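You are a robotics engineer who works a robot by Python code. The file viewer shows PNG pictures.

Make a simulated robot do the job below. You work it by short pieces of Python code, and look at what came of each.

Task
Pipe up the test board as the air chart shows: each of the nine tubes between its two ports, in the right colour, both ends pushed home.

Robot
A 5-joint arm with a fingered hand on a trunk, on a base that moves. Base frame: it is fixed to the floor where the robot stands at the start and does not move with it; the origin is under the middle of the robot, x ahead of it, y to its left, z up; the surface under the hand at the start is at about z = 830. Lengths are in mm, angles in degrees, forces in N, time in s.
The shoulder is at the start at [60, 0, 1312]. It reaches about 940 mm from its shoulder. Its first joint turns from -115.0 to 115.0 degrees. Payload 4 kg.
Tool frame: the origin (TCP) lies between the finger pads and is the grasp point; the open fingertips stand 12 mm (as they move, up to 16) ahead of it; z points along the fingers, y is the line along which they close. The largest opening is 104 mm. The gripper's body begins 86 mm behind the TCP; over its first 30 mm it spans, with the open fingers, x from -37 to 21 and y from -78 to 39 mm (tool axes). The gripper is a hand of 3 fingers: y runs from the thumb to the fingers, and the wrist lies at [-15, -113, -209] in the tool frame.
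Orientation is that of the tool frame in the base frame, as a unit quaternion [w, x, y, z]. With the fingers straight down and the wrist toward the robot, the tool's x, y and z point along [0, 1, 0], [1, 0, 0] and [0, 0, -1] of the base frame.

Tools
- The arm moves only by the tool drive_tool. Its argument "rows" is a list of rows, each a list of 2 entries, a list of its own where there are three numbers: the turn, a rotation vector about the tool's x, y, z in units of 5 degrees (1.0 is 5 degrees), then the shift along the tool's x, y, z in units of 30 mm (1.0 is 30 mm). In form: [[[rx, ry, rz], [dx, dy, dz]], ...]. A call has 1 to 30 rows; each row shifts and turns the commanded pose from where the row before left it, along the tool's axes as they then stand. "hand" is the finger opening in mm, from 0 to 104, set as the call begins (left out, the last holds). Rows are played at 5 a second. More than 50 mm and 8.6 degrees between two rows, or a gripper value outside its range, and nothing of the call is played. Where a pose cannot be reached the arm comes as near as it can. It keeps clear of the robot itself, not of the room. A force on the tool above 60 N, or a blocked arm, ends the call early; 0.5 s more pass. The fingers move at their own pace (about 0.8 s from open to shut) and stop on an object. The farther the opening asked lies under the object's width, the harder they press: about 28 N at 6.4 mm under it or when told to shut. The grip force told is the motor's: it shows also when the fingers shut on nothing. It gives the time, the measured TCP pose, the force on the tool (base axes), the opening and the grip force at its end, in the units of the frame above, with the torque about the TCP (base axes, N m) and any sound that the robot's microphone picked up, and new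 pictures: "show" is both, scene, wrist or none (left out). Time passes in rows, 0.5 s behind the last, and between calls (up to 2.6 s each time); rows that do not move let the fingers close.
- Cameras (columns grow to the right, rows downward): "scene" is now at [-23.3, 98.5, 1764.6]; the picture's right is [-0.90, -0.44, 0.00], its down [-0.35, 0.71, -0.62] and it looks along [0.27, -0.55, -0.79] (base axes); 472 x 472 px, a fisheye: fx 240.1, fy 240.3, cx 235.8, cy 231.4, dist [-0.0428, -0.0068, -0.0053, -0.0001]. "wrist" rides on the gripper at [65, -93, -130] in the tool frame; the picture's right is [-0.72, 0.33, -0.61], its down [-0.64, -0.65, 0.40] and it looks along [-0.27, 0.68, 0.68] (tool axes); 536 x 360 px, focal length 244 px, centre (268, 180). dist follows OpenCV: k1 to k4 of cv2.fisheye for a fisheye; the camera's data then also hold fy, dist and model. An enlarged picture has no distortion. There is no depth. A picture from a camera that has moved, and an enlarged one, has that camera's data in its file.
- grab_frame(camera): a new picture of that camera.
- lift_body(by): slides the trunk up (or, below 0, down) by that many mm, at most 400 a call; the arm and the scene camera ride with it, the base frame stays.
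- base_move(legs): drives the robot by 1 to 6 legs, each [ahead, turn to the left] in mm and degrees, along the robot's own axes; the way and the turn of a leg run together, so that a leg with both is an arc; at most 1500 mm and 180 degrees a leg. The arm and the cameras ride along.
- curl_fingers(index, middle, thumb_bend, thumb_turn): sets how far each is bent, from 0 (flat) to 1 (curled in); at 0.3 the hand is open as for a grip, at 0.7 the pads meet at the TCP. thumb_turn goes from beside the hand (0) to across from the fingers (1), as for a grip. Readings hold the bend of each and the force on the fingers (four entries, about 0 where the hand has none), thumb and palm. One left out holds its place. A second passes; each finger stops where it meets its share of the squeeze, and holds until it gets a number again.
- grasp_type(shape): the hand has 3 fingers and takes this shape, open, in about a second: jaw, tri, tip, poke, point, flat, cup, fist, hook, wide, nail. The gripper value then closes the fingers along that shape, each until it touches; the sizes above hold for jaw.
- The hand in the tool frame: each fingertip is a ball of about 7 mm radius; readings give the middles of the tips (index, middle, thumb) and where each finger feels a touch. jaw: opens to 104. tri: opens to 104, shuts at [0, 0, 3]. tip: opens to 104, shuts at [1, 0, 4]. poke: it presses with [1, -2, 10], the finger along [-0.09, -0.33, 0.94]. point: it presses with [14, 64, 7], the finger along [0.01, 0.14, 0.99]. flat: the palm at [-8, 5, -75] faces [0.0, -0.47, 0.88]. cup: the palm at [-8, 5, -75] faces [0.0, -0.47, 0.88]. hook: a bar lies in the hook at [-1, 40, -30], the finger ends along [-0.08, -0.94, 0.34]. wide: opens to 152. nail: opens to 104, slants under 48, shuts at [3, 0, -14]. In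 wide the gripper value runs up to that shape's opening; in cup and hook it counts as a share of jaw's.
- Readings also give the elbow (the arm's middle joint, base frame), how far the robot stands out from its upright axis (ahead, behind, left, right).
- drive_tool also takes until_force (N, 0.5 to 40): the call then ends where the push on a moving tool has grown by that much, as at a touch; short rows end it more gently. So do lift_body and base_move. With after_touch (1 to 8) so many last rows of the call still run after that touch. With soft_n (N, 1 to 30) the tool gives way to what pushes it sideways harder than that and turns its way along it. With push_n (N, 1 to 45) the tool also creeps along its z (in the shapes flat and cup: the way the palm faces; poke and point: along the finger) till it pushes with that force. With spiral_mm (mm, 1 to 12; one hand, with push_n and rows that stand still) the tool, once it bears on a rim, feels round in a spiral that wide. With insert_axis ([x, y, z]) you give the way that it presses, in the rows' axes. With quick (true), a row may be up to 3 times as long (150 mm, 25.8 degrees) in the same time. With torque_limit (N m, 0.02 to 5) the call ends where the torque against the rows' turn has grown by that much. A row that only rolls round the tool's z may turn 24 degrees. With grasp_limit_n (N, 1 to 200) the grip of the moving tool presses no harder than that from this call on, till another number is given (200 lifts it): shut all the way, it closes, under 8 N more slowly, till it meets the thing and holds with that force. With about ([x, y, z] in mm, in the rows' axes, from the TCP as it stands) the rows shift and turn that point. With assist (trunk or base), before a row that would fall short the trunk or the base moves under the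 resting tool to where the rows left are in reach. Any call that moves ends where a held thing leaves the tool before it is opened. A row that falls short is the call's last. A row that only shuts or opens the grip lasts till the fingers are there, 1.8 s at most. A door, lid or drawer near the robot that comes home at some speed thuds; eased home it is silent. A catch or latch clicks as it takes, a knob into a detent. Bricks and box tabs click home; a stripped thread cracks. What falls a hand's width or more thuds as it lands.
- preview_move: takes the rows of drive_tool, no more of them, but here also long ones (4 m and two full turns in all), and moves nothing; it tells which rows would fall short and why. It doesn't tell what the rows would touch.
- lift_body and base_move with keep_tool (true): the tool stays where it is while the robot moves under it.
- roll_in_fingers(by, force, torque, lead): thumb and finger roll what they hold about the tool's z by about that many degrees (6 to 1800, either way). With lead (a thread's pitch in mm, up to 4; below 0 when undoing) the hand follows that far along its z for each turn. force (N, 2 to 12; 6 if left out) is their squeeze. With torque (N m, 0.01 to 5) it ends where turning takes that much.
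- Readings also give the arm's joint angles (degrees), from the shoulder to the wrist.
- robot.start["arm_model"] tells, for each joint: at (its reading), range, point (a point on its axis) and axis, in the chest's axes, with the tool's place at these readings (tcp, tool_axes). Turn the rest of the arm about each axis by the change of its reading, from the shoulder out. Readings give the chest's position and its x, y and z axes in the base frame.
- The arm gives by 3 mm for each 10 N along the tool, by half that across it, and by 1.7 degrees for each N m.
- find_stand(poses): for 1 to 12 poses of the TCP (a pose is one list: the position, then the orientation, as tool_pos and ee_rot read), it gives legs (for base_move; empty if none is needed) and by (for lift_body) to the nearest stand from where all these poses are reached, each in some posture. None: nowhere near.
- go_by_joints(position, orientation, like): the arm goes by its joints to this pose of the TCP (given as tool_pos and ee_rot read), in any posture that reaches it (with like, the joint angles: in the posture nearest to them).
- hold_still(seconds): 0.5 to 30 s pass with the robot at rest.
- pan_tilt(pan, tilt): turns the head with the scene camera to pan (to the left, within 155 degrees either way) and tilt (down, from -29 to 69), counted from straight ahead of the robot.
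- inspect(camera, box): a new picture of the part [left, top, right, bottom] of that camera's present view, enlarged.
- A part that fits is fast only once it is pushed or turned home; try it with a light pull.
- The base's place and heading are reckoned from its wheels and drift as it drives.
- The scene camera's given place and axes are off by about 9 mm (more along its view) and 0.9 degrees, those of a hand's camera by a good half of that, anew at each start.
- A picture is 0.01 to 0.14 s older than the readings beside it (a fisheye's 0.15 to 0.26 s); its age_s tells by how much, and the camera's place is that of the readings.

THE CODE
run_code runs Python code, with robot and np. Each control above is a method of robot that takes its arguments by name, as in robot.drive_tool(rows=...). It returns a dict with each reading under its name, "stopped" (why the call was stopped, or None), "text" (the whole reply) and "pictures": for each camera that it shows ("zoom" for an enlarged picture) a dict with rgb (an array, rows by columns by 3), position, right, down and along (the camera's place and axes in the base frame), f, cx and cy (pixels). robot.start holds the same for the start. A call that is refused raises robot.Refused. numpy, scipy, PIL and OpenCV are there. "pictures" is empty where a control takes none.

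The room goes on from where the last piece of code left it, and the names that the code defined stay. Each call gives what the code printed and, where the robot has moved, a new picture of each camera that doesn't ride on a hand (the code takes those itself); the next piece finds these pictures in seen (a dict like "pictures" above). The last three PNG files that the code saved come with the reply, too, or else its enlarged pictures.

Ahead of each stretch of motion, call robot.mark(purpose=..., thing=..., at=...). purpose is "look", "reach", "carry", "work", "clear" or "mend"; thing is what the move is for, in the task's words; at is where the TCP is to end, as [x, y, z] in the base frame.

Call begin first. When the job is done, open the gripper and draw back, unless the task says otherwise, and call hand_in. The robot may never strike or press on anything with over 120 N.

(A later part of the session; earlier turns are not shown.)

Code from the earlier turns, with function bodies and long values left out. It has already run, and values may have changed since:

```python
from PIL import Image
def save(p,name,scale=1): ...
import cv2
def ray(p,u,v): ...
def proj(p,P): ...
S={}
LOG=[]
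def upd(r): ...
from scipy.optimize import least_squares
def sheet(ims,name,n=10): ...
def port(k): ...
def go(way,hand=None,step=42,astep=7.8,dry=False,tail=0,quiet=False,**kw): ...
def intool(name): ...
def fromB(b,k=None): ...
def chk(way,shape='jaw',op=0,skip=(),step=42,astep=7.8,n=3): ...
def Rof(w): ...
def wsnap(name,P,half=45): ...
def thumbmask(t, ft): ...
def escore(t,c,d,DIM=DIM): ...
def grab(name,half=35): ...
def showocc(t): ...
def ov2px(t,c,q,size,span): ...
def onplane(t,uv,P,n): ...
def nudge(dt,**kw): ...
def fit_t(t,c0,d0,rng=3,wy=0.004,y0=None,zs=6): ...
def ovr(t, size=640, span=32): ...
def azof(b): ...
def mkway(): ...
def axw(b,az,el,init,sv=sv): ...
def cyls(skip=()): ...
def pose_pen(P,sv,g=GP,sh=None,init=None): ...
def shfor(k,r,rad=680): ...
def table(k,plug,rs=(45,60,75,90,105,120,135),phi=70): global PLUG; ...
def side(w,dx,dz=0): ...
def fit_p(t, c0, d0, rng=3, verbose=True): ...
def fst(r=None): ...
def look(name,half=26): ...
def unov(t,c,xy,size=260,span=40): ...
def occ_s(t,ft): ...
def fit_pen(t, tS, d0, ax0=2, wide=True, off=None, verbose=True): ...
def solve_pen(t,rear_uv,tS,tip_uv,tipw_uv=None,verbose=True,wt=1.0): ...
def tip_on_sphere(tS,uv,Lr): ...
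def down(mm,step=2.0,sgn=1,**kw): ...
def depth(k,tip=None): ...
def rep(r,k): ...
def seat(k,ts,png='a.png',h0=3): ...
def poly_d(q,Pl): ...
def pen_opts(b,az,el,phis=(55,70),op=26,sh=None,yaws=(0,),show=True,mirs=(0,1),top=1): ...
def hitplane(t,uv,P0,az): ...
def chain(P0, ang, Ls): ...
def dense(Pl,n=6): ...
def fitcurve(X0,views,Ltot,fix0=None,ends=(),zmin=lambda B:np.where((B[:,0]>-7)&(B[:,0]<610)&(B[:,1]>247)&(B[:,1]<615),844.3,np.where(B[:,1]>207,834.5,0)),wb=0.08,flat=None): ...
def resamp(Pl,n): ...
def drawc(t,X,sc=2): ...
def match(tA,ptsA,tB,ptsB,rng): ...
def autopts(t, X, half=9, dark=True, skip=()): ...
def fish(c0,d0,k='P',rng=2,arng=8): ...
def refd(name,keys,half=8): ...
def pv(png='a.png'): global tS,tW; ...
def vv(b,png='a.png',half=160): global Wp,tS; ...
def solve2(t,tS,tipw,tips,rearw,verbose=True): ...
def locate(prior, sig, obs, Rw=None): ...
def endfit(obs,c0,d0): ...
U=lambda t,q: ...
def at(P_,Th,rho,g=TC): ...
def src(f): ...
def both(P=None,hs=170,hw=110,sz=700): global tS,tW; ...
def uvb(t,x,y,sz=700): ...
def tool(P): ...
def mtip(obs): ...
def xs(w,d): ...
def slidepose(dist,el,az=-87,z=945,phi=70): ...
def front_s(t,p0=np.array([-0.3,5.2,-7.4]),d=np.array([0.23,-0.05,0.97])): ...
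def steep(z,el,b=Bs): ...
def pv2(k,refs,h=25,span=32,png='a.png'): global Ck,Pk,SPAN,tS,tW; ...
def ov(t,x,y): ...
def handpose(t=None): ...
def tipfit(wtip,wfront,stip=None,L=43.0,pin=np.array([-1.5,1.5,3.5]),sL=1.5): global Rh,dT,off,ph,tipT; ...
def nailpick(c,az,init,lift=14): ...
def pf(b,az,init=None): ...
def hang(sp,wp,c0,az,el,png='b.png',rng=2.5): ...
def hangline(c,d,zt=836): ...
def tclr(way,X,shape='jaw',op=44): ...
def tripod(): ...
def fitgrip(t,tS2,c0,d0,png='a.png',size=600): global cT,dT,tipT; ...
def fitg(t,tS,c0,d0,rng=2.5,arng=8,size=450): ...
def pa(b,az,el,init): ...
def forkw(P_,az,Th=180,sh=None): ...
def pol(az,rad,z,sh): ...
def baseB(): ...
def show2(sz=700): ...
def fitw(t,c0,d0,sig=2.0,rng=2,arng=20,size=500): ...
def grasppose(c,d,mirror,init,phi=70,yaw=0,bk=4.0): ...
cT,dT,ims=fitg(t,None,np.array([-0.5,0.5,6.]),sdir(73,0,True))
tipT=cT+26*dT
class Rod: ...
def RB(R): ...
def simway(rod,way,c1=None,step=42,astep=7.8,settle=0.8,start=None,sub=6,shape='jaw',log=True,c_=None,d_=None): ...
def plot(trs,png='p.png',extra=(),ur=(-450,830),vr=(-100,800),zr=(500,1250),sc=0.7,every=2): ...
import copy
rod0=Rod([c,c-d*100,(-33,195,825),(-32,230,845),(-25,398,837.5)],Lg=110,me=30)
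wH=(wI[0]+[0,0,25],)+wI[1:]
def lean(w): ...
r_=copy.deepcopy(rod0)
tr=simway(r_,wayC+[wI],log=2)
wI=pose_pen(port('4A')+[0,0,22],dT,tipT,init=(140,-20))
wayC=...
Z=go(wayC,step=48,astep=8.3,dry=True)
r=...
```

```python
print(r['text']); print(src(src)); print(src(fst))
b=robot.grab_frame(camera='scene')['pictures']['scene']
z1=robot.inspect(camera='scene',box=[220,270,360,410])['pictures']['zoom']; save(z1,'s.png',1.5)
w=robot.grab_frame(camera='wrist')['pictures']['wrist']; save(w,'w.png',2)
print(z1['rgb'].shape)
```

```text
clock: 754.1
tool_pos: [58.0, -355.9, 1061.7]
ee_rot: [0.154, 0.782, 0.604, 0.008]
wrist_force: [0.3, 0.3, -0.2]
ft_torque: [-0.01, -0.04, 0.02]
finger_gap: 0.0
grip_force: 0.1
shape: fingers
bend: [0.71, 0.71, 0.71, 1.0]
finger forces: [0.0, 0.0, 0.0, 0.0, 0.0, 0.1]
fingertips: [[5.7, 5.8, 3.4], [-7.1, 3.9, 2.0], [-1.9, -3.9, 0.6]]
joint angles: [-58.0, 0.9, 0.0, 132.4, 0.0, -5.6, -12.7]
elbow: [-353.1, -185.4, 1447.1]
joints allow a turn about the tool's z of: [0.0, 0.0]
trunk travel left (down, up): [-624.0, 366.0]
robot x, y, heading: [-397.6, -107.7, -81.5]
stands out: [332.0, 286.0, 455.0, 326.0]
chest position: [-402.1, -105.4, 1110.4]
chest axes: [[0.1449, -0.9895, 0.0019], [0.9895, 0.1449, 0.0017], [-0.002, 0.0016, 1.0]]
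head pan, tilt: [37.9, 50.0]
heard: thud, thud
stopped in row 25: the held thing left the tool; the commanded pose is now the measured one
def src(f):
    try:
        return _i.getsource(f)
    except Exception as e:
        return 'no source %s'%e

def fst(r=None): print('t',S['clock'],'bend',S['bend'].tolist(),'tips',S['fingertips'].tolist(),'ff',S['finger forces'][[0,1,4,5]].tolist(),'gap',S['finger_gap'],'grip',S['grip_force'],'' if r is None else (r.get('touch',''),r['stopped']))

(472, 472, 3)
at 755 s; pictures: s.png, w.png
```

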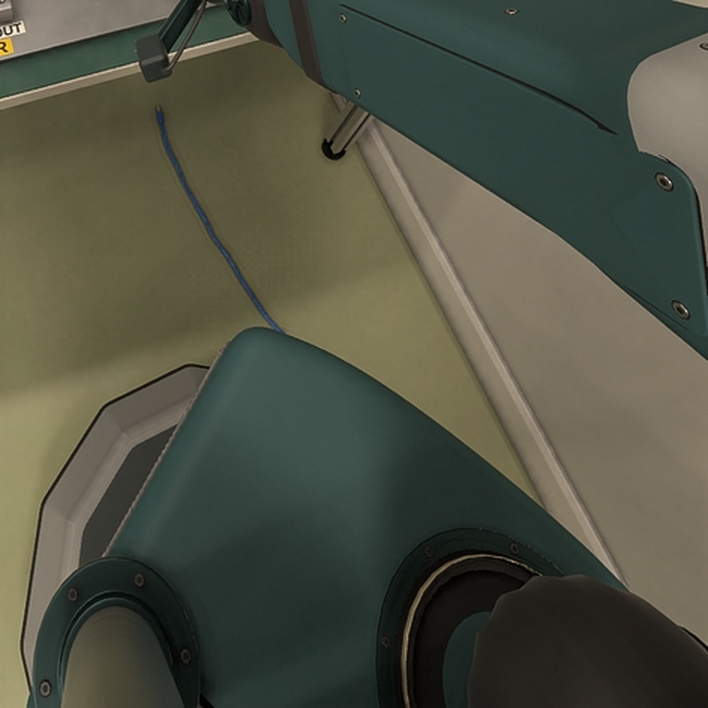

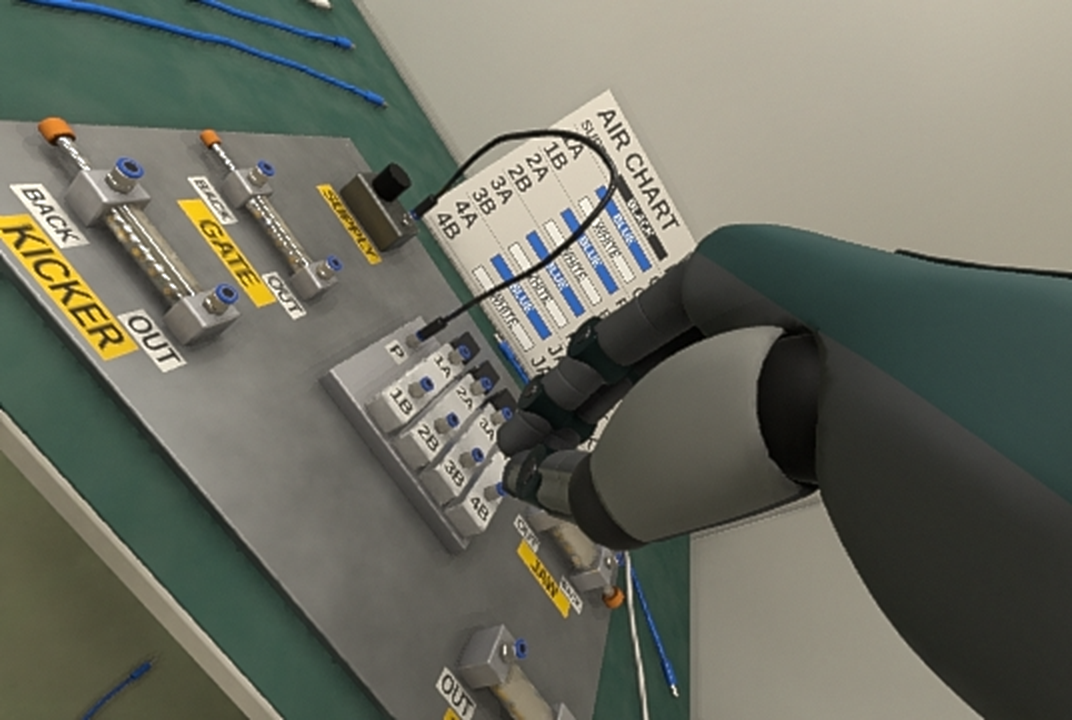

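```python
import linecache
ks=[k for k in linecache.cache if not k.startswith('/')]; print(len(ks),ks[:5],ks[-5:])
seenk=set()
for L in LOG:
    if 'bend' not in L: continue
    k=tuple(L['bend'].tolist())+(round(float(L['grip_force'])/4),)
    if k in seenk: continue
    seenk.add(k); print(L['clock'],L['bend'].tolist(),L['fingertips'].tolist(),L['finger forces'][[0,1,4,5]].tolist(),L['finger_gap'],L['grip_force'])
```

```text
, -0.3, 0.7], [-11.2, 4.6, 1.8], [-2.5, -9.3, 2.2]] [0.0, 0.0, 0.1, 0.0] 0.1 0.1
456.2 [0.58, 0.58, 0.59, 1.0] [[6.6, 21.6, 4.4], [-11.4, 22.4, 3.7], [0.3, -22.9, 3.4]] [0.1, 0.0, 0.1, 0.0] 27.9 0.1
465.5 [0.41, 0.41, 0.41, 0.99] [[6.8, 44.7, 3.9], [-10.5, 44.9, 3.2], [-0.4, -46.4, 3.4]] [0.0, 0.0, 0.0, 0.1] 75.2 0.1
466.8 [0.61, 0.73, 0.71, 1.0] [[6.5, 18.9, 4.6], [-9.8, 1.3, -1.2], [5.5, -6.9, 3.5]] [0.0, 0.0, 0.0, 0.1] 10.2 0.0
468.7 [0.61, 0.73, 0.72, 1.0] [[6.5, 18.9, 4.6], [-11.5, 1.1, -1.8], [5.5, -6.9, 3.5]] [0.0, 0.1, 0.1, 0.1] 10.1 0.2
483.3 [0.61, 0.72, 0.72, 1.0] [[6.9, 18.2, 4.4], [-10.6, 3.7, -0.9], [5.5, -6.9, 3.5]] [0.0, 0.1, 0.1, 0.1] 10.5 0.0
484.2 [0.42, 0.73, 0.71, 1.0] [[5.9, 42.8, 3.3], [-10.6, 1.6, -0.4], [5.5, -6.9, 3.5]] [0.1, 0.0, 0.0, 0.0] 34.6 0.1
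509.0 [0.66, 0.48, 0.72, 1.0] [[5.5, 10.9, 5.2], [-10.6, 35.8, 3.9], [3.8, -9.2, 4.0]] [0.0, 0.0, 0.1, 0.0] 4.7 0.1
513.7 [0.67, 0.47, 0.72, 1.0] [[5.9, 9.2, 3.6], [-11.2, 36.5, 4.6], [3.8, -9.2, 4.0]] [0.1, 0.1, 0.0, 0.1] 3.4 0.1
514.8 [0.67, 0.72, 0.71, 1.0] [[5.9, 9.2, 3.6], [-11.0, 3.5, 0.3], [3.3, -7.7, 3.9]] [0.0, 0.0, 0.1, 0.0] 3.2 0.0
515.7 [0.58, 0.72, 0.7, 1.0] [[5.6, 21.9, 3.9], [-11.0, 3.2, 0.5], [4.7, -8.7, 2.7]] [0.1, 0.1, 0.0, 0.1] 15.7 0.1
520.3 [0.67, 0.48, 0.72, 1.0] [[7.2, 9.1, 3.4], [-10.9, 35.8, 4.5], [3.2, -8.8, 4.3]] [0.1, 0.0, 0.0, 0.0] 4.0 0.0
525.2 [0.67, 0.71, 0.72, 1.0] [[7.2, 9.1, 3.4], [-11.2, 5.2, 0.8], [3.2, -8.8, 4.3]] [0.0, 0.1, 0.0, 0.1] 4.0 0.1
526.1 [0.61, 0.72, 0.7, 1.0] [[5.3, 19.3, 4.1], [-10.3, 3.0, 0.2], [3.2, -8.8, 4.3]] [0.0, 0.1, 0.0, 0.0] 13.2 0.0
529.7 [0.47, 0.73, 0.72, 1.0] [[6.6, 36.4, 3.9], [-9.0, 1.5, -0.3], [3.2, -8.8, 4.3]] [0.0, 0.0, 0.1, 0.1] 30.4 0.1
534.2 [0.67, 0.51, 0.72, 1.0] [[6.1, 9.5, 5.5], [-11.1, 31.0, 4.4], [3.2, -8.8, 4.3]] [0.0, 0.0, 0.0, 0.0] 3.7 0.0
535.8 [0.67, 0.5, 0.72, 1.0] [[6.1, 9.9, 3.6], [-10.7, 32.5, 4.6], [3.2, -8.8, 4.3]] [0.1, 0.0, 0.0, 0.0] 3.4 0.1
536.8 [0.67, 0.73, 0.71, 1.0] [[6.1, 9.9, 3.6], [-10.6, 1.9, -0.9], [4.4, -7.2, 3.9]] [0.0, 0.0, 0.0, 0.0] 3.3 0.0
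538.8 [0.67, 0.73, 0.7, 1.0] [[6.1, 9.9, 3.6], [-10.6, 0.8, -1.0], [4.4, -7.2, 3.9]] [0.0, 0.0, 0.0, 0.1] 3.2 0.1
539.9 [0.43, 0.73, 0.72, 1.0] [[5.5, 42.5, 4.4], [-10.6, 0.8, -1.0], [4.4, -7.2, 3.9]] [0.0, 0.0, 0.0, 0.0] 35.7 0.1
540.8 [0.63, 0.73, 0.72, 1.0] [[5.8, 14.3, 3.7], [-10.6, 0.8, -1.0], [4.4, -7.2, 3.9]] [0.1, 0.0, 0.0, 0.0] 8.8 0.1
542.7 [0.64, 0.73, 0.7, 1.0] [[5.8, 14.3, 3.7], [-10.6, 0.8, -1.0], [4.4, -7.2, 3.9]] [0.0, 0.0, 0.1, 0.0] 8.3 0.2
543.5 [0.65, 0.73, 0.7, 1.0] [[6.4, 11.9, 5.4], [-10.6, 0.8, -1.0], [4.4, -7.2, 3.9]] [0.0, 0.1, 0.0, 0.0] 6.6 0.0
547.5 [0.65, 0.69, 0.68, 1.0] [[5.7, 13.0, 4.5], [-10.9, 8.4, 3.8], [3.4, -12.2, 2.8]] [0.0, 0.0, 0.0, 0.1] 10.0 0.0
554.1 [0.64, 0.66, 0.63, 0.99] [[5.8, 15.1, 3.8], [-11.1, 12.4, 3.4], [2.9, -18.6, 2.6]] [0.0, 0.1, 0.0, 0.0] 18.8 0.2
563.3 [0.66, 0.68, 0.67, 0.99] [[6.4, 10.1, 4.1], [-11.0, 10.5, 4.5], [4.4, -13.3, 3.9]] [0.1, 0.2, 0.0, 0.1] 9.0 0.1
567.4 [0.66, 0.73, 0.68, 1.0] [[6.4, 10.1, 4.1], [-11.0, 1.1, -1.3], [4.4, -7.0, 3.1]] [0.1, 0.1, 0.0, 0.0] 3.3 0.1
568.4 [0.43, 0.73, 0.69, 1.0] [[6.0, 42.1, 4.5], [-11.0, 1.1, -1.3], [4.4, -7.0, 3.1]] [0.0, 0.0, 0.0, 0.1] 33.6 0.1
574.1 [0.42, 0.73, 0.7, 1.0] [[6.0, 43.9, 3.9], [-11.0, 1.1, -1.3], [4.4, -7.0, 3.1]] [0.1, 0.1, 0.0, 0.0] 36.1 0.2
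575.2 [0.61, 0.73, 0.68, 1.0] [[5.8, 18.4, 3.7], [-11.0, 1.1, -1.3], [4.4, -7.0, 3.1]] [0.0, 0.0, 0.0, 0.0] 10.8 0.0
577.5 [0.62, 0.73, 0.68, 1.0] [[5.8, 18.4, 3.7], [-11.0, 1.1, -1.3], [4.4, -7.0, 3.1]] [0.0, 0.0, 0.0, 0.0] 10.6 0.1
578.3 [0.64, 0.73, 0.69, 1.0] [[5.2, 13.7, 4.1], [-11.0, 1.1, -1.3], [3.8, -8.3, 2.3]] [0.0, 0.0, 0.0, 0.0] 6.6 0.0
581.4 [0.65, 0.73, 0.69, 1.0] [[5.4, 13.6, 3.6], [-11.0, 1.1, -1.3], [3.8, -8.3, 2.3]] [0.0, 0.0, 0.0, 0.0] 5.6 0.0
582.3 [0.67, 0.7, 0.7, 1.0] [[6.4, 10.5, 3.9], [-10.4, 7.7, 4.5], [3.7, -10.0, 3.5]] [0.0, 0.1, 0.0, 0.1] 5.9 0.1
586.1 [0.67, 0.69, 0.7, 1.0] [[6.4, 10.5, 3.9], [-10.4, 7.7, 4.5], [3.7, -10.0, 3.5]] [0.2, 0.0, 0.1, 0.0] 5.8 0.1
591.1 [0.69, 0.71, 0.72, 0.99] [[6.9, 7.0, 4.2], [-10.9, 5.6, 2.9], [6.7, -3.9, 1.7]] [0.0, 3.5, 0.0, 0.1] 0.0 1.3
596.6 [0.7, 0.7, 0.72, 0.99] [[6.9, 7.0, 4.2], [-10.2, 8.2, 3.7], [5.9, -3.5, 1.9]] [0.0, 0.6, 0.0, 0.0] 0.0 0.2
598.4 [0.7, 0.71, 0.72, 0.99] [[7.1, 6.2, 3.1], [-10.3, 5.7, 3.0], [5.9, -3.5, 1.9]] [0.0, 0.0, 0.0, 0.0] 0.0 0.0
603.1 [0.7, 0.72, 0.72, 0.99] [[7.1, 6.2, 3.1], [-11.2, 3.2, 0.1], [5.5, -4.7, 1.9]] [0.0, 0.1, 0.0, 0.0] 0.0 0.2
606.4 [0.71, 0.72, 0.71, 0.99] [[6.6, 3.5, 2.8], [-11.1, 3.5, 1.1], [5.5, -4.7, 1.9]] [0.0, 0.0, 0.0, 0.1] 0.0 0.0
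607.9 [0.57, 0.57, 0.55, 0.99] [[6.0, 23.6, 3.6], [-10.8, 24.2, 4.8], [2.8, -27.0, 3.6]] [0.0, 0.1, 0.0, 0.0] 36.4 0.0
609.7 [0.58, 0.57, 0.55, 0.99] [[6.0, 23.6, 3.6], [-10.8, 24.2, 4.8], [2.8, -27.0, 3.6]] [0.0, 0.0, 0.1, 0.1] 35.8 0.0
614.3 [0.67, 0.72, 0.7, 1.0] [[6.2, 8.6, 5.1], [-10.2, -1.2, 4.6], [0.0, -7.7, 4.2]] [1.5, 0.0, 0.0, 0.0] 0.0 5.2
615.8 [0.68, 0.72, 0.7, 1.0] [[5.3, 8.3, 4.1], [-10.8, -2.3, 3.8], [0.0, -7.7, 4.2]] [1.0, 0.1, 0.0, 0.0] 0.0 5.0
624.8 [0.68, 0.73, 0.7, 1.0] [[7.2, 9.3, 5.1], [-11.8, -3.8, 1.4], [0.5, -5.0, 2.5]] [0.0, 0.1, 0.1, 0.1] 0.0 14.6
627.8 [0.56, 0.56, 0.56, 1.0] [[5.8, 25.1, 4.3], [-10.9, 25.0, 4.6], [-0.7, -25.4, 2.8]] [0.1, 0.0, 0.0, 0.1] 35.5 0.1
631.3 [0.31, 0.91, 0.33, 0.97] [[0.9, 58.0, 2.7], [-9.1, -3.9, -44.2], [0.2, -57.9, 2.0]] [0.0, 0.0, 0.1, 0.0] 98.8 0.0
647.8 [0.58, 0.93, 0.38, 1.0] [[1.5, 31.7, -12.2], [-9.2, -4.2, -46.8], [1.1, -32.8, -12.9]] [0.1, 0.1, 0.0, 0.0] 50.3 0.0
651.0 [0.3, 0.33, 0.19, 0.99] [[5.8, 58.0, 1.9], [-10.9, 55.9, 4.6], [1.4, -59.4, 2.1]] [0.1, 0.0, 0.1, 0.0] 97.2 0.1
655.4 [0.53, 0.53, 0.55, 1.0] [[6.5, 28.5, 3.8], [-10.6, 29.4, 3.8], [-0.1, -29.1, 3.8]] [0.0, 0.0, 0.0, 0.0] 43.1 0.2
656.8 [0.57, 0.56, 0.56, 1.0] [[5.3, 24.7, 4.1], [-10.7, 24.8, 4.2], [0.6, -25.8, 3.1]] [0.1, 0.0, 0.0, 0.0] 35.7 0.0
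659.5 [0.67, 0.7, 0.7, 1.0] [[5.1, 10.5, 4.2], [-9.6, 6.1, 4.2], [0.2, -11.4, 3.7]] [7.1, 2.2, 7.1, 0.0] 6.2 7.5
665.2 [0.68, 0.7, 0.7, 1.0] [[4.6, 9.2, 4.2], [-10.9, 6.5, 4.3], [-0.3, -12.1, 5.4]] [6.9, 2.4, 7.4, 0.0] 5.8 7.8
668.8 [0.69, 0.7, 0.7, 1.0] [[5.1, 8.2, 3.3], [-10.9, 6.5, 4.3], [0.7, -12.3, 4.9]] [6.5, 2.4, 7.8, 0.0] 5.7 8.4
674.6 [0.71, 0.7, 0.7, 1.0] [[5.1, 2.7, 2.1], [-10.9, 6.5, 4.3], [1.0, -7.3, 4.4]] [0.1, 0.0, 0.0, 0.1] 0.1 0.0
676.1 [0.54, 0.55, 0.55, 1.0] [[5.9, 27.2, 4.2], [-10.7, 26.9, 4.5], [-0.6, -27.6, 3.6]] [0.0, 0.0, 0.0, 0.0] 39.5 0.0
691.0 [0.32, 0.3, 0.34, 0.98] [[6.5, 58.9, 1.8], [-11.3, 58.5, 3.8], [0.6, -58.4, 2.9]] [0.0, 0.1, 0.0, 0.1] 95.6 0.2
696.8 [0.32, 0.31, 0.33, 0.98] [[6.5, 58.9, 1.8], [-11.7, 57.1, 4.2], [0.6, -58.4, 2.9]] [0.1, 0.1, 0.0, 0.0] 95.1 0.0
701.2 [0.37, 0.3, 0.34, 0.97] [[6.2, 49.5, 5.1], [-10.9, 59.6, 4.3], [0.6, -58.4, 2.9]] [0.7, 0.0, 0.0, 0.1] 96.0 0.1
709.0 [0.31, 0.3, 0.33, 0.97] [[5.5, 59.4, 2.1], [-10.9, 59.6, 4.3], [0.6, -58.4, 2.9]] [0.1, 0.0, 0.0, 0.1] 96.1 0.0
710.1 [0.3, 0.9, 0.33, 0.97] [[0.2, 57.6, 1.8], [-9.5, -3.0, -42.6], [0.6, -58.4, 2.9]] [0.0, 0.1, 0.1, 0.1] 99.0 0.1
711.6 [0.72, 0.94, 0.5, 1.0] [[3.3, 17.5, -14.5], [-9.0, -4.2, -47.5], [2.2, -21.1, -16.1]] [0.0, 0.1, 0.0, 0.0] 26.1 5.8
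716.1 [0.75, 0.99, 0.5, 1.0] [[2.8, 8.9, -14.1], [-9.5, -2.9, -55.6], [3.3, -14.0, -15.4]] [2.6, 0.0, 2.6, 0.1] 7.2 3.6
729.6 [0.76, 0.93, 0.51, 1.0] [[3.7, 5.5, -12.9], [-7.5, -4.4, -48.6], [3.2, -7.2, -14.7]] [0.0, 0.0, 0.0, 0.1] 0.0 5.5
733.5 [0.33, 0.33, 0.34, 0.98] [[5.8, 53.6, 4.0], [-11.3, 54.4, 4.7], [0.0, -57.4, 1.9]] [0.0, 0.0, 0.0, 0.0] 95.8 0.1
736.4 [0.53, 0.53, 0.52, 1.0] [[5.1, 29.4, 3.8], [-11.2, 29.2, 4.0], [0.0, -30.3, 2.9]] [0.0, 0.0, 0.0, 0.1] 44.6 0.0
747.7 [0.71, 0.71, 0.64, 1.0] [[6.6, 4.1, 3.0], [-11.5, 5.0, 1.0], [0.7, -15.7, 2.7]] [0.5, 0.1, 0.5, 0.0] 6.1 0.0
748.8 [0.71, 0.7, 0.68, 1.0] [[6.6, 4.1, 3.0], [-7.1, 7.3, 3.5], [2.3, -10.9, 2.8]] [9.4, 16.3, 16.0, 0.0] 0.0 20.6
754.1 [0.71, 0.71, 0.71, 1.0] [[5.7, 5.8, 3.4], [-7.1, 3.9, 2.0], [-1.9, -3.9, 0.6]] [0.0, 0.0, 0.0, 0.1] 0.0 0.1
at 755 s; pictures: none, as the robot has not moved
```

```python
print(len(ks),ks[:3],ks[-3:])
import inspect as _i
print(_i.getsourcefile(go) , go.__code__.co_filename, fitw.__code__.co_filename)
seenk=set(); out=[]
for L in LOG:
    if 'bend' not in L or L['clock']>456: continue
    if L['finger forces'].max()<1: continue
    k=tuple(L['bend'].tolist())+(round(float(L['grip_force'])/4),)
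    if k in seenk: continue
    seenk.add(k); out.append(' '.join(str(x) for x in (L['clock'],L['bend'].tolist(),L['fingertips'].tolist(),L['finger forces'][[0,1,4,5]].tolist(),L['finger_gap'],L['grip_force'])).replace(', ',','))
print('\n'.join(out))
```

```text
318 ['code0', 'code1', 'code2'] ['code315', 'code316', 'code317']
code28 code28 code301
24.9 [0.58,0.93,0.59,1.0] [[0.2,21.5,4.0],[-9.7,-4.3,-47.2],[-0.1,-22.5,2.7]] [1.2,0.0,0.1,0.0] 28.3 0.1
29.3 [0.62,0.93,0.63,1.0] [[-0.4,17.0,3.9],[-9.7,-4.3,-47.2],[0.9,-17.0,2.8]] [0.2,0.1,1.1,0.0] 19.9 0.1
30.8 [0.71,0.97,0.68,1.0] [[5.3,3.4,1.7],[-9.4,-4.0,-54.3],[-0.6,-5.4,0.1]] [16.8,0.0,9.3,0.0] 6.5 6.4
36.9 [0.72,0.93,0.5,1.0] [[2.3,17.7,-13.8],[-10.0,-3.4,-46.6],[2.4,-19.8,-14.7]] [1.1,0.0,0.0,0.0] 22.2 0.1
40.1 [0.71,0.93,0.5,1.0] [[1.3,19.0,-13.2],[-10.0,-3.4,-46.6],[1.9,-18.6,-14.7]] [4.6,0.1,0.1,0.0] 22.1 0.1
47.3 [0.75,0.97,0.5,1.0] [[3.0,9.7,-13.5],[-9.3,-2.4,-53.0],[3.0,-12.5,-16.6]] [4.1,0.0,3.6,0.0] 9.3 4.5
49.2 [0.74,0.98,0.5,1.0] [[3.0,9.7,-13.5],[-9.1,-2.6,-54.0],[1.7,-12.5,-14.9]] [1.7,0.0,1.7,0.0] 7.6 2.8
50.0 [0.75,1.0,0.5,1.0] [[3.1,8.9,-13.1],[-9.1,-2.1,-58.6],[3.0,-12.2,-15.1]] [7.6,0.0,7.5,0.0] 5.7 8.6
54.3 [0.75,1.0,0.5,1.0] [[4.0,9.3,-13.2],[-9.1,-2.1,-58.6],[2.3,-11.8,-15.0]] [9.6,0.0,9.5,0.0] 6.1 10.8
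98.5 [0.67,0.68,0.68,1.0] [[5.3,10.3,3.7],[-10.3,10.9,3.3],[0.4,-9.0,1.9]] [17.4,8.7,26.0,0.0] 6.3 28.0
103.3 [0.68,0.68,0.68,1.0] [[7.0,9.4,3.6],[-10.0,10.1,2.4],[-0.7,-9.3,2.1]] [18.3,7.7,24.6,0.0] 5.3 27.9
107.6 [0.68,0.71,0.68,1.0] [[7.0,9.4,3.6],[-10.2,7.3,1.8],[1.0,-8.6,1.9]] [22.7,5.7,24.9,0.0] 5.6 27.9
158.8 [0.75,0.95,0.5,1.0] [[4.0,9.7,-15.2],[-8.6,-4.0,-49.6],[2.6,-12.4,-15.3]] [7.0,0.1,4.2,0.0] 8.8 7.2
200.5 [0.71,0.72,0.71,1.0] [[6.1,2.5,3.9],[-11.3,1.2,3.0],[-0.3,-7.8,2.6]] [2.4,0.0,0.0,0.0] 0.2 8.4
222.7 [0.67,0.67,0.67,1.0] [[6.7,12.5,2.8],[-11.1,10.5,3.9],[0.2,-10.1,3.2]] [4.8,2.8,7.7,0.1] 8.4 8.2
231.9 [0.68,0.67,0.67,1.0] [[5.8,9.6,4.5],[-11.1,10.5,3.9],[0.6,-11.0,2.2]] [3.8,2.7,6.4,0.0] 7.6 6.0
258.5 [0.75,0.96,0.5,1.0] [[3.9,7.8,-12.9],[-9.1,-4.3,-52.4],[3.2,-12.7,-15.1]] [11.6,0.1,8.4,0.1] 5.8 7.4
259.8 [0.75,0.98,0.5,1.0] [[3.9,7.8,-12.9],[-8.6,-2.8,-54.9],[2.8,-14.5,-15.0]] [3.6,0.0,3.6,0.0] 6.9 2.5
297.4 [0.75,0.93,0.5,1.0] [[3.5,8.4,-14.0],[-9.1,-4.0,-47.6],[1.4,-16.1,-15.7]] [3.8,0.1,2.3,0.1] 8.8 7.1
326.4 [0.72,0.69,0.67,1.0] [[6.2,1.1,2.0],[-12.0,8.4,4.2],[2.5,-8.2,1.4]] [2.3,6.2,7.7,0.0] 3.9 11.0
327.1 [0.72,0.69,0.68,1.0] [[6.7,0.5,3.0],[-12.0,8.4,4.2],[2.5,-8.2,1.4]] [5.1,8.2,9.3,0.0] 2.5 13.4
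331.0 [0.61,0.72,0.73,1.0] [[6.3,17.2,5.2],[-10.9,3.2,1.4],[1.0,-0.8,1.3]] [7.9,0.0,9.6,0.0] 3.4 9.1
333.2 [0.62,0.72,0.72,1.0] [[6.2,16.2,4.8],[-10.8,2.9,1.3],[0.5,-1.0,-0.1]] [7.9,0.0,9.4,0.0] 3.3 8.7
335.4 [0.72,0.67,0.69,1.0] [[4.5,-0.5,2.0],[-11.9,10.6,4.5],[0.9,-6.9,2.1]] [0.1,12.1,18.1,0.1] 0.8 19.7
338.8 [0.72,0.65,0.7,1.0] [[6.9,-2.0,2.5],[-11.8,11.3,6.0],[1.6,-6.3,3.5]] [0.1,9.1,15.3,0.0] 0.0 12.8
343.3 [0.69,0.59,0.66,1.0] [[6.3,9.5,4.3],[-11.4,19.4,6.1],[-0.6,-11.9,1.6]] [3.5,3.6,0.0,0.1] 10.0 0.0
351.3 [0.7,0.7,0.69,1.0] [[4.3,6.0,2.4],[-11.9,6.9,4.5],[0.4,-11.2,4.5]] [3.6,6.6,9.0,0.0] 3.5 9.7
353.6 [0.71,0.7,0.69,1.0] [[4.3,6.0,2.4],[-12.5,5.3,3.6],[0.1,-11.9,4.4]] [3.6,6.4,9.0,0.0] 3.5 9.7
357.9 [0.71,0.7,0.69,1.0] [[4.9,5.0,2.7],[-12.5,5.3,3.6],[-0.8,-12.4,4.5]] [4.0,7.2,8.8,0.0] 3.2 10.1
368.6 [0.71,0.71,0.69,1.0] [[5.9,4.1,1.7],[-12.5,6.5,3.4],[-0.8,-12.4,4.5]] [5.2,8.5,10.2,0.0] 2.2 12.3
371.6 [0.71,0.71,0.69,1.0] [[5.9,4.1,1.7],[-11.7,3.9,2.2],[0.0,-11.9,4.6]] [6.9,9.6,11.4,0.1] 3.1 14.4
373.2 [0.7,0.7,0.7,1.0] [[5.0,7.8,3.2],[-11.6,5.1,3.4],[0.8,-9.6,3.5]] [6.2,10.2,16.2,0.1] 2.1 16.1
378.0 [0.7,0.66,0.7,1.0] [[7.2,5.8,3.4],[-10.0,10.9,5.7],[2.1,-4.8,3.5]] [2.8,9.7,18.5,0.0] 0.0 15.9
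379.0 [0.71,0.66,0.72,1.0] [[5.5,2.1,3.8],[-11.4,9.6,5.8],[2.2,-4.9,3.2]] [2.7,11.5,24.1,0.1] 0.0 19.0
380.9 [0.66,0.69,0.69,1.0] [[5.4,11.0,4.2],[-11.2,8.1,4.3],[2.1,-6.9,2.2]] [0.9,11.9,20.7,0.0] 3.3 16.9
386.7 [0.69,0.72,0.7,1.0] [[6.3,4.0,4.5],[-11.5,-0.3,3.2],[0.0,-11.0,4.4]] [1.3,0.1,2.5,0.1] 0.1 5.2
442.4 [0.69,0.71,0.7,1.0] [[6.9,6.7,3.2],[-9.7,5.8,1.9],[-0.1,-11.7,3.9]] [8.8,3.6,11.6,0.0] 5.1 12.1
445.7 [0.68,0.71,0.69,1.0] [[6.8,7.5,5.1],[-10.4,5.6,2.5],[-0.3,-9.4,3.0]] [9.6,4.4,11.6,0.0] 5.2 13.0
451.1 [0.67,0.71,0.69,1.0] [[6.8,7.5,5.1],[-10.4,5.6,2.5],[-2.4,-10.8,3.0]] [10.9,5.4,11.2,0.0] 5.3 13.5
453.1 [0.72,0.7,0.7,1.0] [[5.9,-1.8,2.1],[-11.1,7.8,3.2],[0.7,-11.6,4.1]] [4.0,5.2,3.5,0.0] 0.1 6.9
at 755 s; pictures: none, as the robot has not moved
```

```python
CODE={int(k[4:]):''.join(linecache.cache[k][2]) for k in ks}
for i in sorted(CODE):
    s=CODE[i]
    if 'robot.mark' in s and i>225:
        import re
        print(i,re.findall(r"purpose='(\w+)',thing='([^']*)'",s))
```

```text
229 [('mend', 'black tube, free end')]
231 [('mend', 'black tube, free end')]
239 [('reach', 'black tube, free end')]
243 [('mend', 'black tube, free end')]
246 [('mend', 'black tube, free end')]
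248 [('mend', 'black tube, free end')]
251 [('reach', 'black tube, free end')]
254 [('carry', 'black tube to P')]
257 [('carry', 'black tube to P')]
262 [('work', 'black tube into P')]
264 [('mend', 'black tube into P')]
266 [('reach', 'black tube at P')]
268 [('work', 'black tube into P')]
271 [('work', 'black tube at P, light pull')]
273 [('clear', 'black tube')]
275 [('reach', 'blue tube for 4A-JAW OUT')]
277 [('carry', 'blue tube end over the front edge')]
278 [('clear', 'blue tube end')]
280 [('reach', 'blue tube end for 4A')]
284 [('carry', 'blue tube to 4A')]
290 [('mend', 'blue tube on the floor')]
296 [('mend', 'blue tube from the floor')]
298 [('mend', 'blue tube hanging over the edge')]
300 [('reach', 'blue tube end for 4A')]
315 [('carry', 'blue tube end to port 4A')]
at 755 s; pictures: none, as the robot has not moved
```

```python
for i in (243,246,248,251,254,257,260,262,264,266,268,271,273): 
    if i in CODE: print('#####',i); print(CODE[i][:1200])
```

```text
##### 243
way=[slidepose(400,-27,phi=74)]; print(np.round(way[0][1:]))
robot.mark(purpose='mend',thing='black tube, free end',at=[float(x) for x in way[-1][0]])
r=go(way,step=4,astep=2)
print(T(force(r)).round(1),toB(S['p']).round(1)); fst()
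both(S['p']+W(0,-5,-3),hs=40,hw=45)
##### 246
Bs=np.array([203,303.]); azs=np.degrees(np.arctan2(Bs[1]-551,Bs[0]-119.5))
way=[pose_axis(fromB([170,250,932]),dvec(-80,-50),sv,TC,(180,-20)),steep(888,-64,Bs)]
chk(way,'jaw',6)
robot.mark(purpose='mend',thing='black tube, free end',at=[float(x) for x in way[-1][0]])
r=go(way,step=12,astep=3)
print(T(force(r)).round(1),toB(S['p']).round(1)); fst()
both(S['p']+W(-10,10,20),hs=80,hw=45)
##### 248
way=[at(fromB([200,295,925]),180,-55,Q),at(fromB([192,245,955]),208,-105,Q),at(fromB([180,192,955]),226,-140,Q)]
print(*xs(way[-1],dvec(-80,-22)))
chk(way,'jaw',30)
robot.mark(purpose='mend',thing='black tube, free end',at=[float(x) for x in way[-1][0]])
r=upd(robot.curl_fingers(middle=0.73,thumb_bend=0.71)); fst(r)
r=upd(robot.curl_fingers(index=0.42)); fst(r)
r=go(way,step=12,astep=5)
print(T(force(r)).round(1),toB(S['p']).round(1)); fst()
both(S['p']+W(0,-15,-10),hs=70,hw=70)
##### 251
r=upd(robot.curl_fingers(index=0.675,middle=0.695,thumb_bend=0.695)); fst(r)
way=[slidepose(385,-22,phi=72),slidepose(426,-17,phi=74)]
robot.mark(purpose='reach',thing='black tube, free end',at=[float(x) for x in way[-1][0]])
r=go(way,step=6,astep=4,until_force=2.5)
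print(T(force(r)).round(1),toB(S['p']).round(1)); fst()
both(S['p']+W(0,-10,-5),hs=45,hw=50)
##### 254
dT=np.array([0.2,-0.04,0.98]); dT/=np.linalg.norm(dT); tipT=np.array([-1,1,10.])+38.7*dT
P=port('P'); wP=pose_pen(P+[0,0,30],dT,tipT,init=(140,-20)); print(toB(wP[0]),wP[1:],ik(*wP),clear(wP[0],Rof(wP),'jaw',0))
wI=pose_pen(P+[0,0,-13],dT,tipT,init=(140,-20)); print(clear(wI[0],Rof(wI),'jaw',0,skip=('P',)))
way=[pose_axis(fromB([160,230,955]),dvec(-83,-38),dT,TC,(190,-20)),pose_axis(fromB([195,350,965]),dvec(-72,-66),dT,TC,(160,-20)),wP]
for w in way: print(toB(w[0]).round(),np.round(w[1:]),toB(w[0]+Rof(w)@tipT).round())
chk(way,'jaw',0)
robot.mark(purpose='carry',thing='black tube to P',at=[float(x) for x in wP[0]])
r=go(way,step=20,astep=4)
print(T(force(r)).round(1),toB(S['p']).round(1)); fst()
pv('b.png'); both(S['p']+W(-20,30,40),hs=150,hw=70)
##### 257
dT=np.array([0.21,0.14,0.97]); dT/=np.linalg.norm(dT); tipT=np.array([7.6,7.8,45.5]); off=ph-meas()[0]
w=pose_pen(Pk-off+[0,0,11],dT,tipT,init=cur()[1:]); print(np.round(w[1:]),clear(w[0],Rof(w),'jaw',0))
wI=pose_pen(Pk+[0,0,-13],dT,tipT,init=w[1:]); print(clear(wI[0],Rof(wI),'jaw',0,skip=('P',)))
robot.mark(purpose='carry',thing='black tube to P',at=[float(x) for x in w[0]])
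r=go([w],step=10,astep=3); fst()
pv2('P',['1A','2A'],h=15,span=25)
##### 260
for dz in (0,1):
    print([T(hit(t_,*ov(t_,*q_),Pk[2]+dz)-Pk).round(1) for t_,q_ in ((tW,(308,352)),(tS,(1041,405)))])
tp=hit(tW,*ov(tW,308,352),Pk[2]+0.3); ph,Rh=handpose(); tipT=(tp-ph)@Rh; pin=np.array([-1.5,1.5,3.5]); dT=(tipT-pin)/np.linalg.norm(tipT-pin)
print(tipT.round(1),np.linalg.norm(tipT-pin),dT.round(2),T(Rh@dT).round(2))
q=intool('p1'); df=ray(q,*ov(tW,420,368)); 
for s in np.arange(178,200,3):
    x=q['position']+s*df; d=tipT-x; print(s,np.linalg.norm(d).round(1),T(Rh@d/np.linalg.norm(d)).round(2),(tipT-38.7*d/np.linalg.norm(d)).round(1))
##### 262
p0,th0,rh0=cur()
robot.mark(purpose='work',thing='black tube into P',at=[float(x) for x in p0+W(0,4,-15)])
r=go([(p0+W(-0.6,0.2,-2),th0,rh0),(p0+W(-0.4,1.5,-6),th0,rh0),(p0+W(0.3,5,-14),th0,rh0)],step=1.5,astep=3,until_force=4); fst(); print(T(S['p']-p0).round(1),T(force(r)).round(1))
pv2('P',['1A','2A'],h=8,span=20)
##### 264
robot.mark(purpose='mend',thing='black tube into P',at=[float(x) for x in S['p']])
r=upd(robot.curl_fingers(index=0.58,middle=0.58,thumb_bend=0.56)); fst(r)
pv2('P',['1A','2A'],h=22,span=30)
##### 266
gP=np.array([3,0,3.]); svP=sdir(72,4,True)
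w=pose_pen(Pk+W(2.3,-5.5,43),svP,gP,init=cur()[1:]); print(np.round(w[1:]),clear(w[0],Rof(w),'jaw',30),T(w[0]-S['p']).round(1))
wI=pose_pen(Pk+W(-0.9,0,31),svP,gP,init=w[1:]); print(clear(wI[0],Rof(wI),'jaw',0,skip=('P',)))
robot.mark(purpose='reach',thing='black tube at P',at=[float(x) for x in w[0]])
r=go([w],step=4,astep=2)
pv2('P',['1A','2A'],h=30,span=35)
##### 268
robot.mark(purpose='work',thing='black tube into P',at=[float(x) for x in Pk+[0,0,30]])
r=still(4,hand=0); fst(r)
w=pose_pen(Pk+W(-0.5,-1.0,41),svP,gP,init=cur()[1:])
r=go([w],step=2,astep=2,until_force=6); fst(r); print(T(force(r)).round(1))
pv2('P',['1A','2A'],h=20,span=30)
##### 271
PLUG.add('P')
z0=S['p'][2]
robot.mark(purpose='work',thing='black tube at P, light pull',at=[float(x) for x in S['p']+[0,0,3]])
r=down(-10.5,2.6,tail=2); print('dz',S['p'][2]-z0,T(force(r)).round(1),r['stopped']); fst()
pv2('P',['1A','2A'],h=15,span=25)
##### 273
r=down(-6,3,tail=2); print('dz',S['p'][2]-z0,T(force(r)).round(1),r['stopped']); fst()
t_=wsnap('p1',Pk+[0,0,15],30); im1=cv2.resize(np.asarray(t_['rgb']),(536,360))
robot.mark(purpose='clear',thing='black tube',at=[float(x) for x in fromB([150,330,1000])])
r=still(3,hand=36); sync()
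w0=cur(); way=[side(w0,-25),(side(w0,-42)[0]+W(0,-15,8),w0[1],w0[2]),(fromB([175,370,975]),143,-25),(fromB([140,300,1010]),143,-15)]
chk(way,'jaw',36)
r=go(way,step=25,astep=5)
vv([200,450,930],'c.png',200); sheet([im1],'b.png',1)
at 755 s; pictures: none, as the robot has not moved
```

```python
robot.mark(purpose='mend',thing='grip for the blue tube',at=[float(x) for x in S['p']])
ims=[]
for i,tb in enumerate((0.74,0.78)):
    r=upd(robot.curl_fingers(index=0.58,middle=0.58,thumb_bend=tb) if i==0 else robot.curl_fingers(thumb_bend=tb)); fst(r)
    t=wsnap('h%d'%i,S['p']+S['R']@[0,0,-15],50); ims.append(cv2.resize(np.asarray(t['rgb']),(700,700),interpolation=cv2.INTER_CUBIC))
sheet(ims,'a.png',2); print(r['text'])
```

```text
t 756.1 bend [0.58, 0.57, 0.75, 1.0] tips [[5.7, 24.4, 4.4], [-10.6, 23.8, 4.0], [-1.8, 0.7, -1.2]] ff [0.0, 0.0, 0.0, 0.0] gap 9.5 grip 0.0 ('', None)
t 757.0 bend [0.57, 0.57, 0.78, 1.0] tips [[5.7, 24.4, 4.4], [-10.6, 23.8, 4.0], [-0.9, 7.9, -4.3]] ff [0.0, 0.0, 0.1, 0.0] gap 4.0 grip 0.2 ('', None)
clock: 757.0
tool_pos: [60.5, -357.6, 1058.6]
ee_rot: [0.152, 0.781, 0.605, 0.008]
wrist_force: [0.4, 0.8, 0.5]
mean force: [0.01, 0.07, -0.25]
ft_torque: [0.01, 0.01, -0.02]
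finger_gap: 4.0
grip_force: 0.2
shape: fingers
bend: [0.57, 0.57, 0.78, 1.0]
finger forces: [0.0, 0.0, 0.0, 0.0, 0.1, 0.0]
fingertips: [[5.7, 24.4, 4.4], [-10.6, 23.8, 4.0], [-0.9, 7.9, -4.3]]
joint angles: [-58.0, 1.1, 0.0, 132.3, 0.0, -5.5, -12.7]
elbow: [-350.7, -182.9, 1452.9]
trunk travel left (down, up): [-624.0, 366.0]
robot x, y, heading: [-397.6, -107.9, -81.5]
stands out: [347.0, 286.0, 469.0, 326.0]
chest position: [-399.9, -108.2, 1111.1]
chest axes: [[0.1448, -0.9895, 0.0], [0.9895, 0.1448, -0.0002], [0.0002, 0.0, 1.0]]
head pan, tilt: [37.9, 50.0]
at 757 s; pictures: scene, a.png
```

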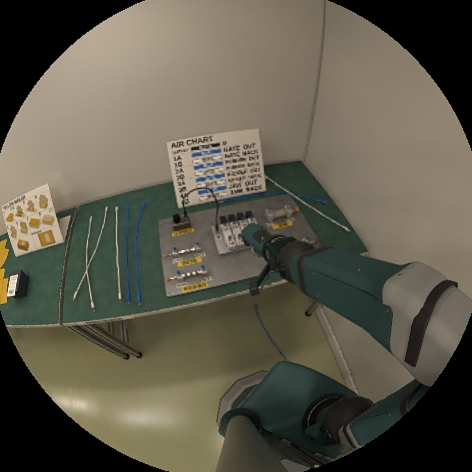

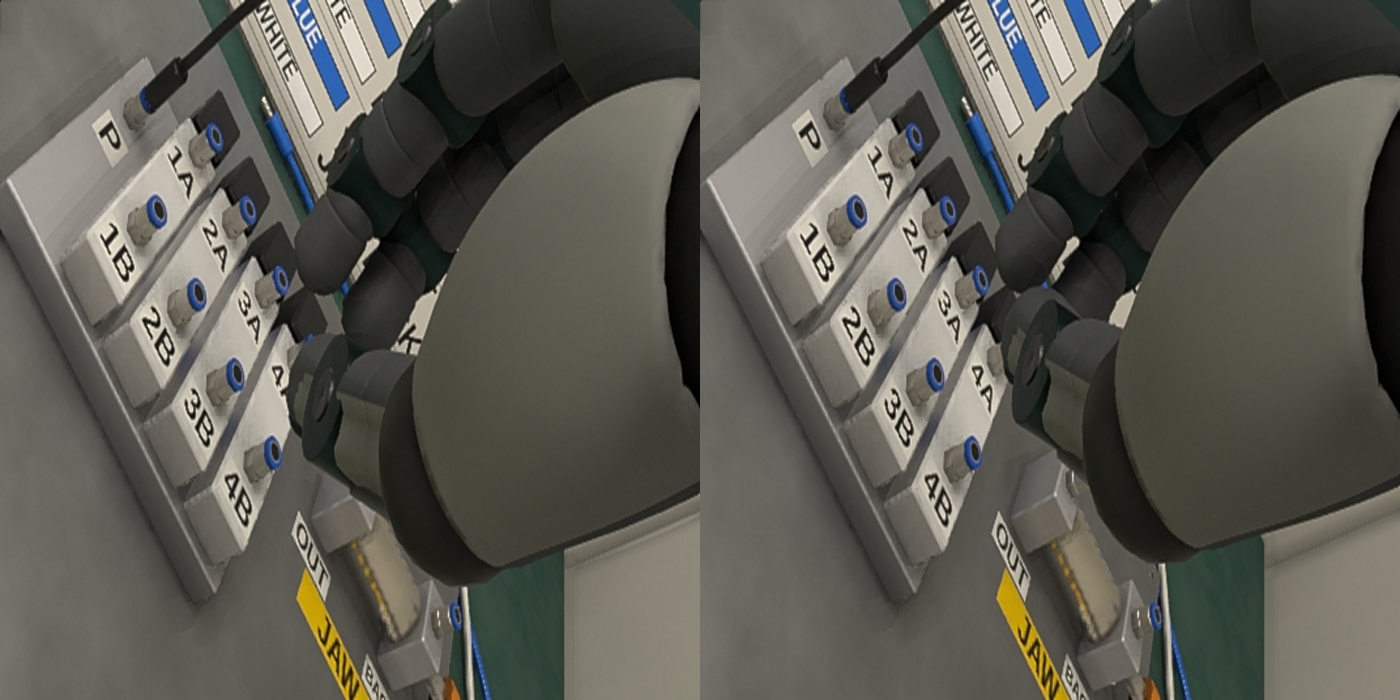

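```python
def onx(q,xy,x,sz=700):
    d=ray(q,*uvb(q,xy[0]%700,xy[1],sz)); o=q['position']; return (o+d*(x-o[0])/d[0]).round(1)
q0=intool('h0'); q1=intool('h1')
for nm,q,xy,x in (('iDIP',q0,(345,150),14),('iPIP',q0,(420,42),15),('itip',q0,(325,262),6),('mtip',q0,(373,308),-11),('tIP',q0,(322,388),8),('tIP',q1,(1035,348),8)): print(nm,onx(q,xy,x))
t=wsnap('h2',S['p']+S['R']@[0,18,-8],24); q=intool('h2'); im=cv2.resize(np.asarray(t['rgb']),(900,900),interpolation=cv2.INTER_CUBIC); im=np.clip(im*1.8,0,255).astype('uint8'); k=900/t['rgb'].shape[1]
for p_ in list(S['fingertips']):
    uv=proj(q,p_)*k; cv2.circle(im,tuple(int(a) for a in uv),int(7*q['f']*k/np.linalg.norm(p_-q['position'])),(255,255,0),1)
Image.fromarray(im).save('a.png')
```

```text
iDIP [14.  34.2 -8. ]
iPIP [ 15.   43.8 -30.5]
itip [ 6.  21.3  2. ]
mtip [-11.   27.1   5.6]
tIP [  8.  -11.4 -17.1]
tIP [  8.   -5.1 -17.7]
at 757 s; pictures: a.png
```

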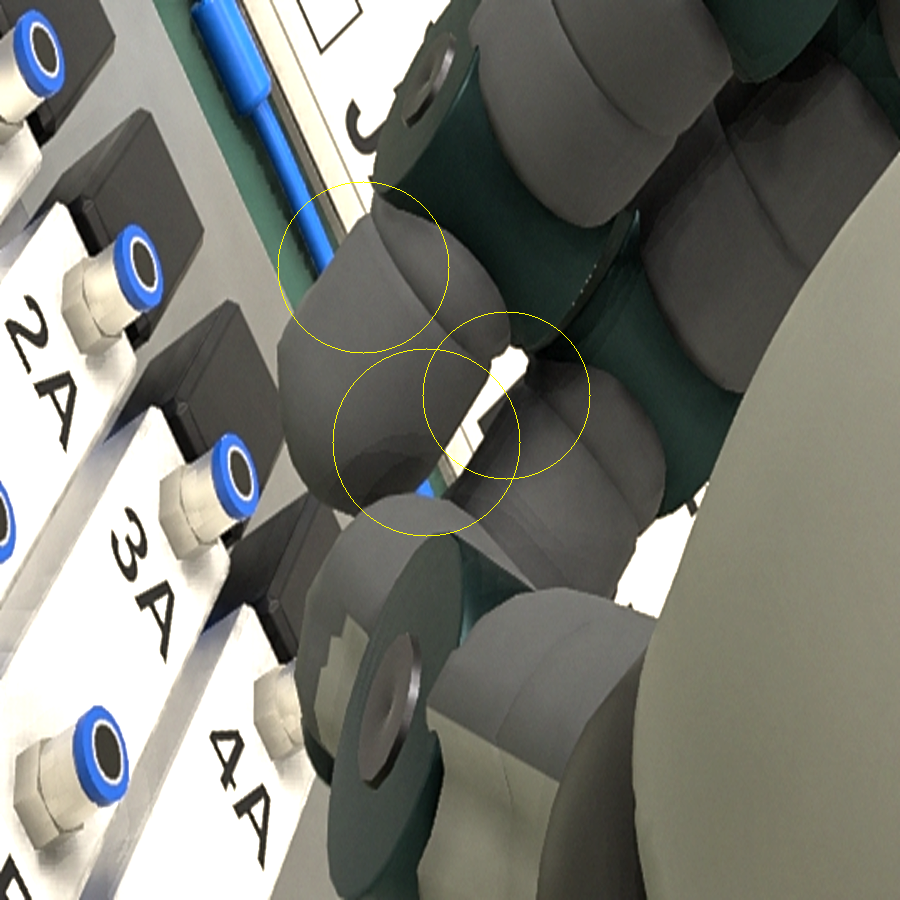

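```python
def rayq(q,xy,sz=900): return ray(q,*uvb(q,xy[0],xy[1],sz))
def sym(q,a,b,xm,sz=900):
    da,db=rayq(q,a,sz),rayq(q,b,sz); o=q['position']
    r=least_squares(lambda s:np.r_[((o+s[0]*da)-(o+s[1]*db))[1:],((o+s[0]*da)[0]+(o+s[1]*db)[0])/2-xm],[170,180]); return (o+r.x[0]*da).round(1),(o+r.x[1]*db).round(1)
print(sym(q,(378,200),(540,347),6.3),sym(q,(478,47),(638,212),6.3))
for x in (13,14,15,16): print(x,onx(q,(430,78),x,900))
im=cv2.resize(np.asarray(t['rgb']),(1072,720),interpolation=cv2.INTER_CUBIC); im=np.clip(im*1.8,0,255).astype('uint8'); k=2
for p_ in list(S['fingertips']):
    uv=proj(q,p_)*k; cv2.circle(im,tuple(int(a) for a in uv),int(7*q['f']*k/np.linalg.norm(p_-q['position'])),(255,255,0),1)
Image.fromarray(im).save('a.png'); print(q['position'])
```

```text
(array([14.1, 26.5, -6. ]), array([-1.2, 28.4, -7.9])) (array([ 14.2,  32.8, -15.1]), array([ -1.4,  34.2, -16.7]))
13 [13.  37.6 -5.7]
14 [14.  35.1 -8. ]
15 [ 15.   32.6 -10.4]
16 [ 16.   30.1 -12.7]
[  63.26145239  -87.90386604 -123.69649632]
at 757 s; pictures: a.png
```

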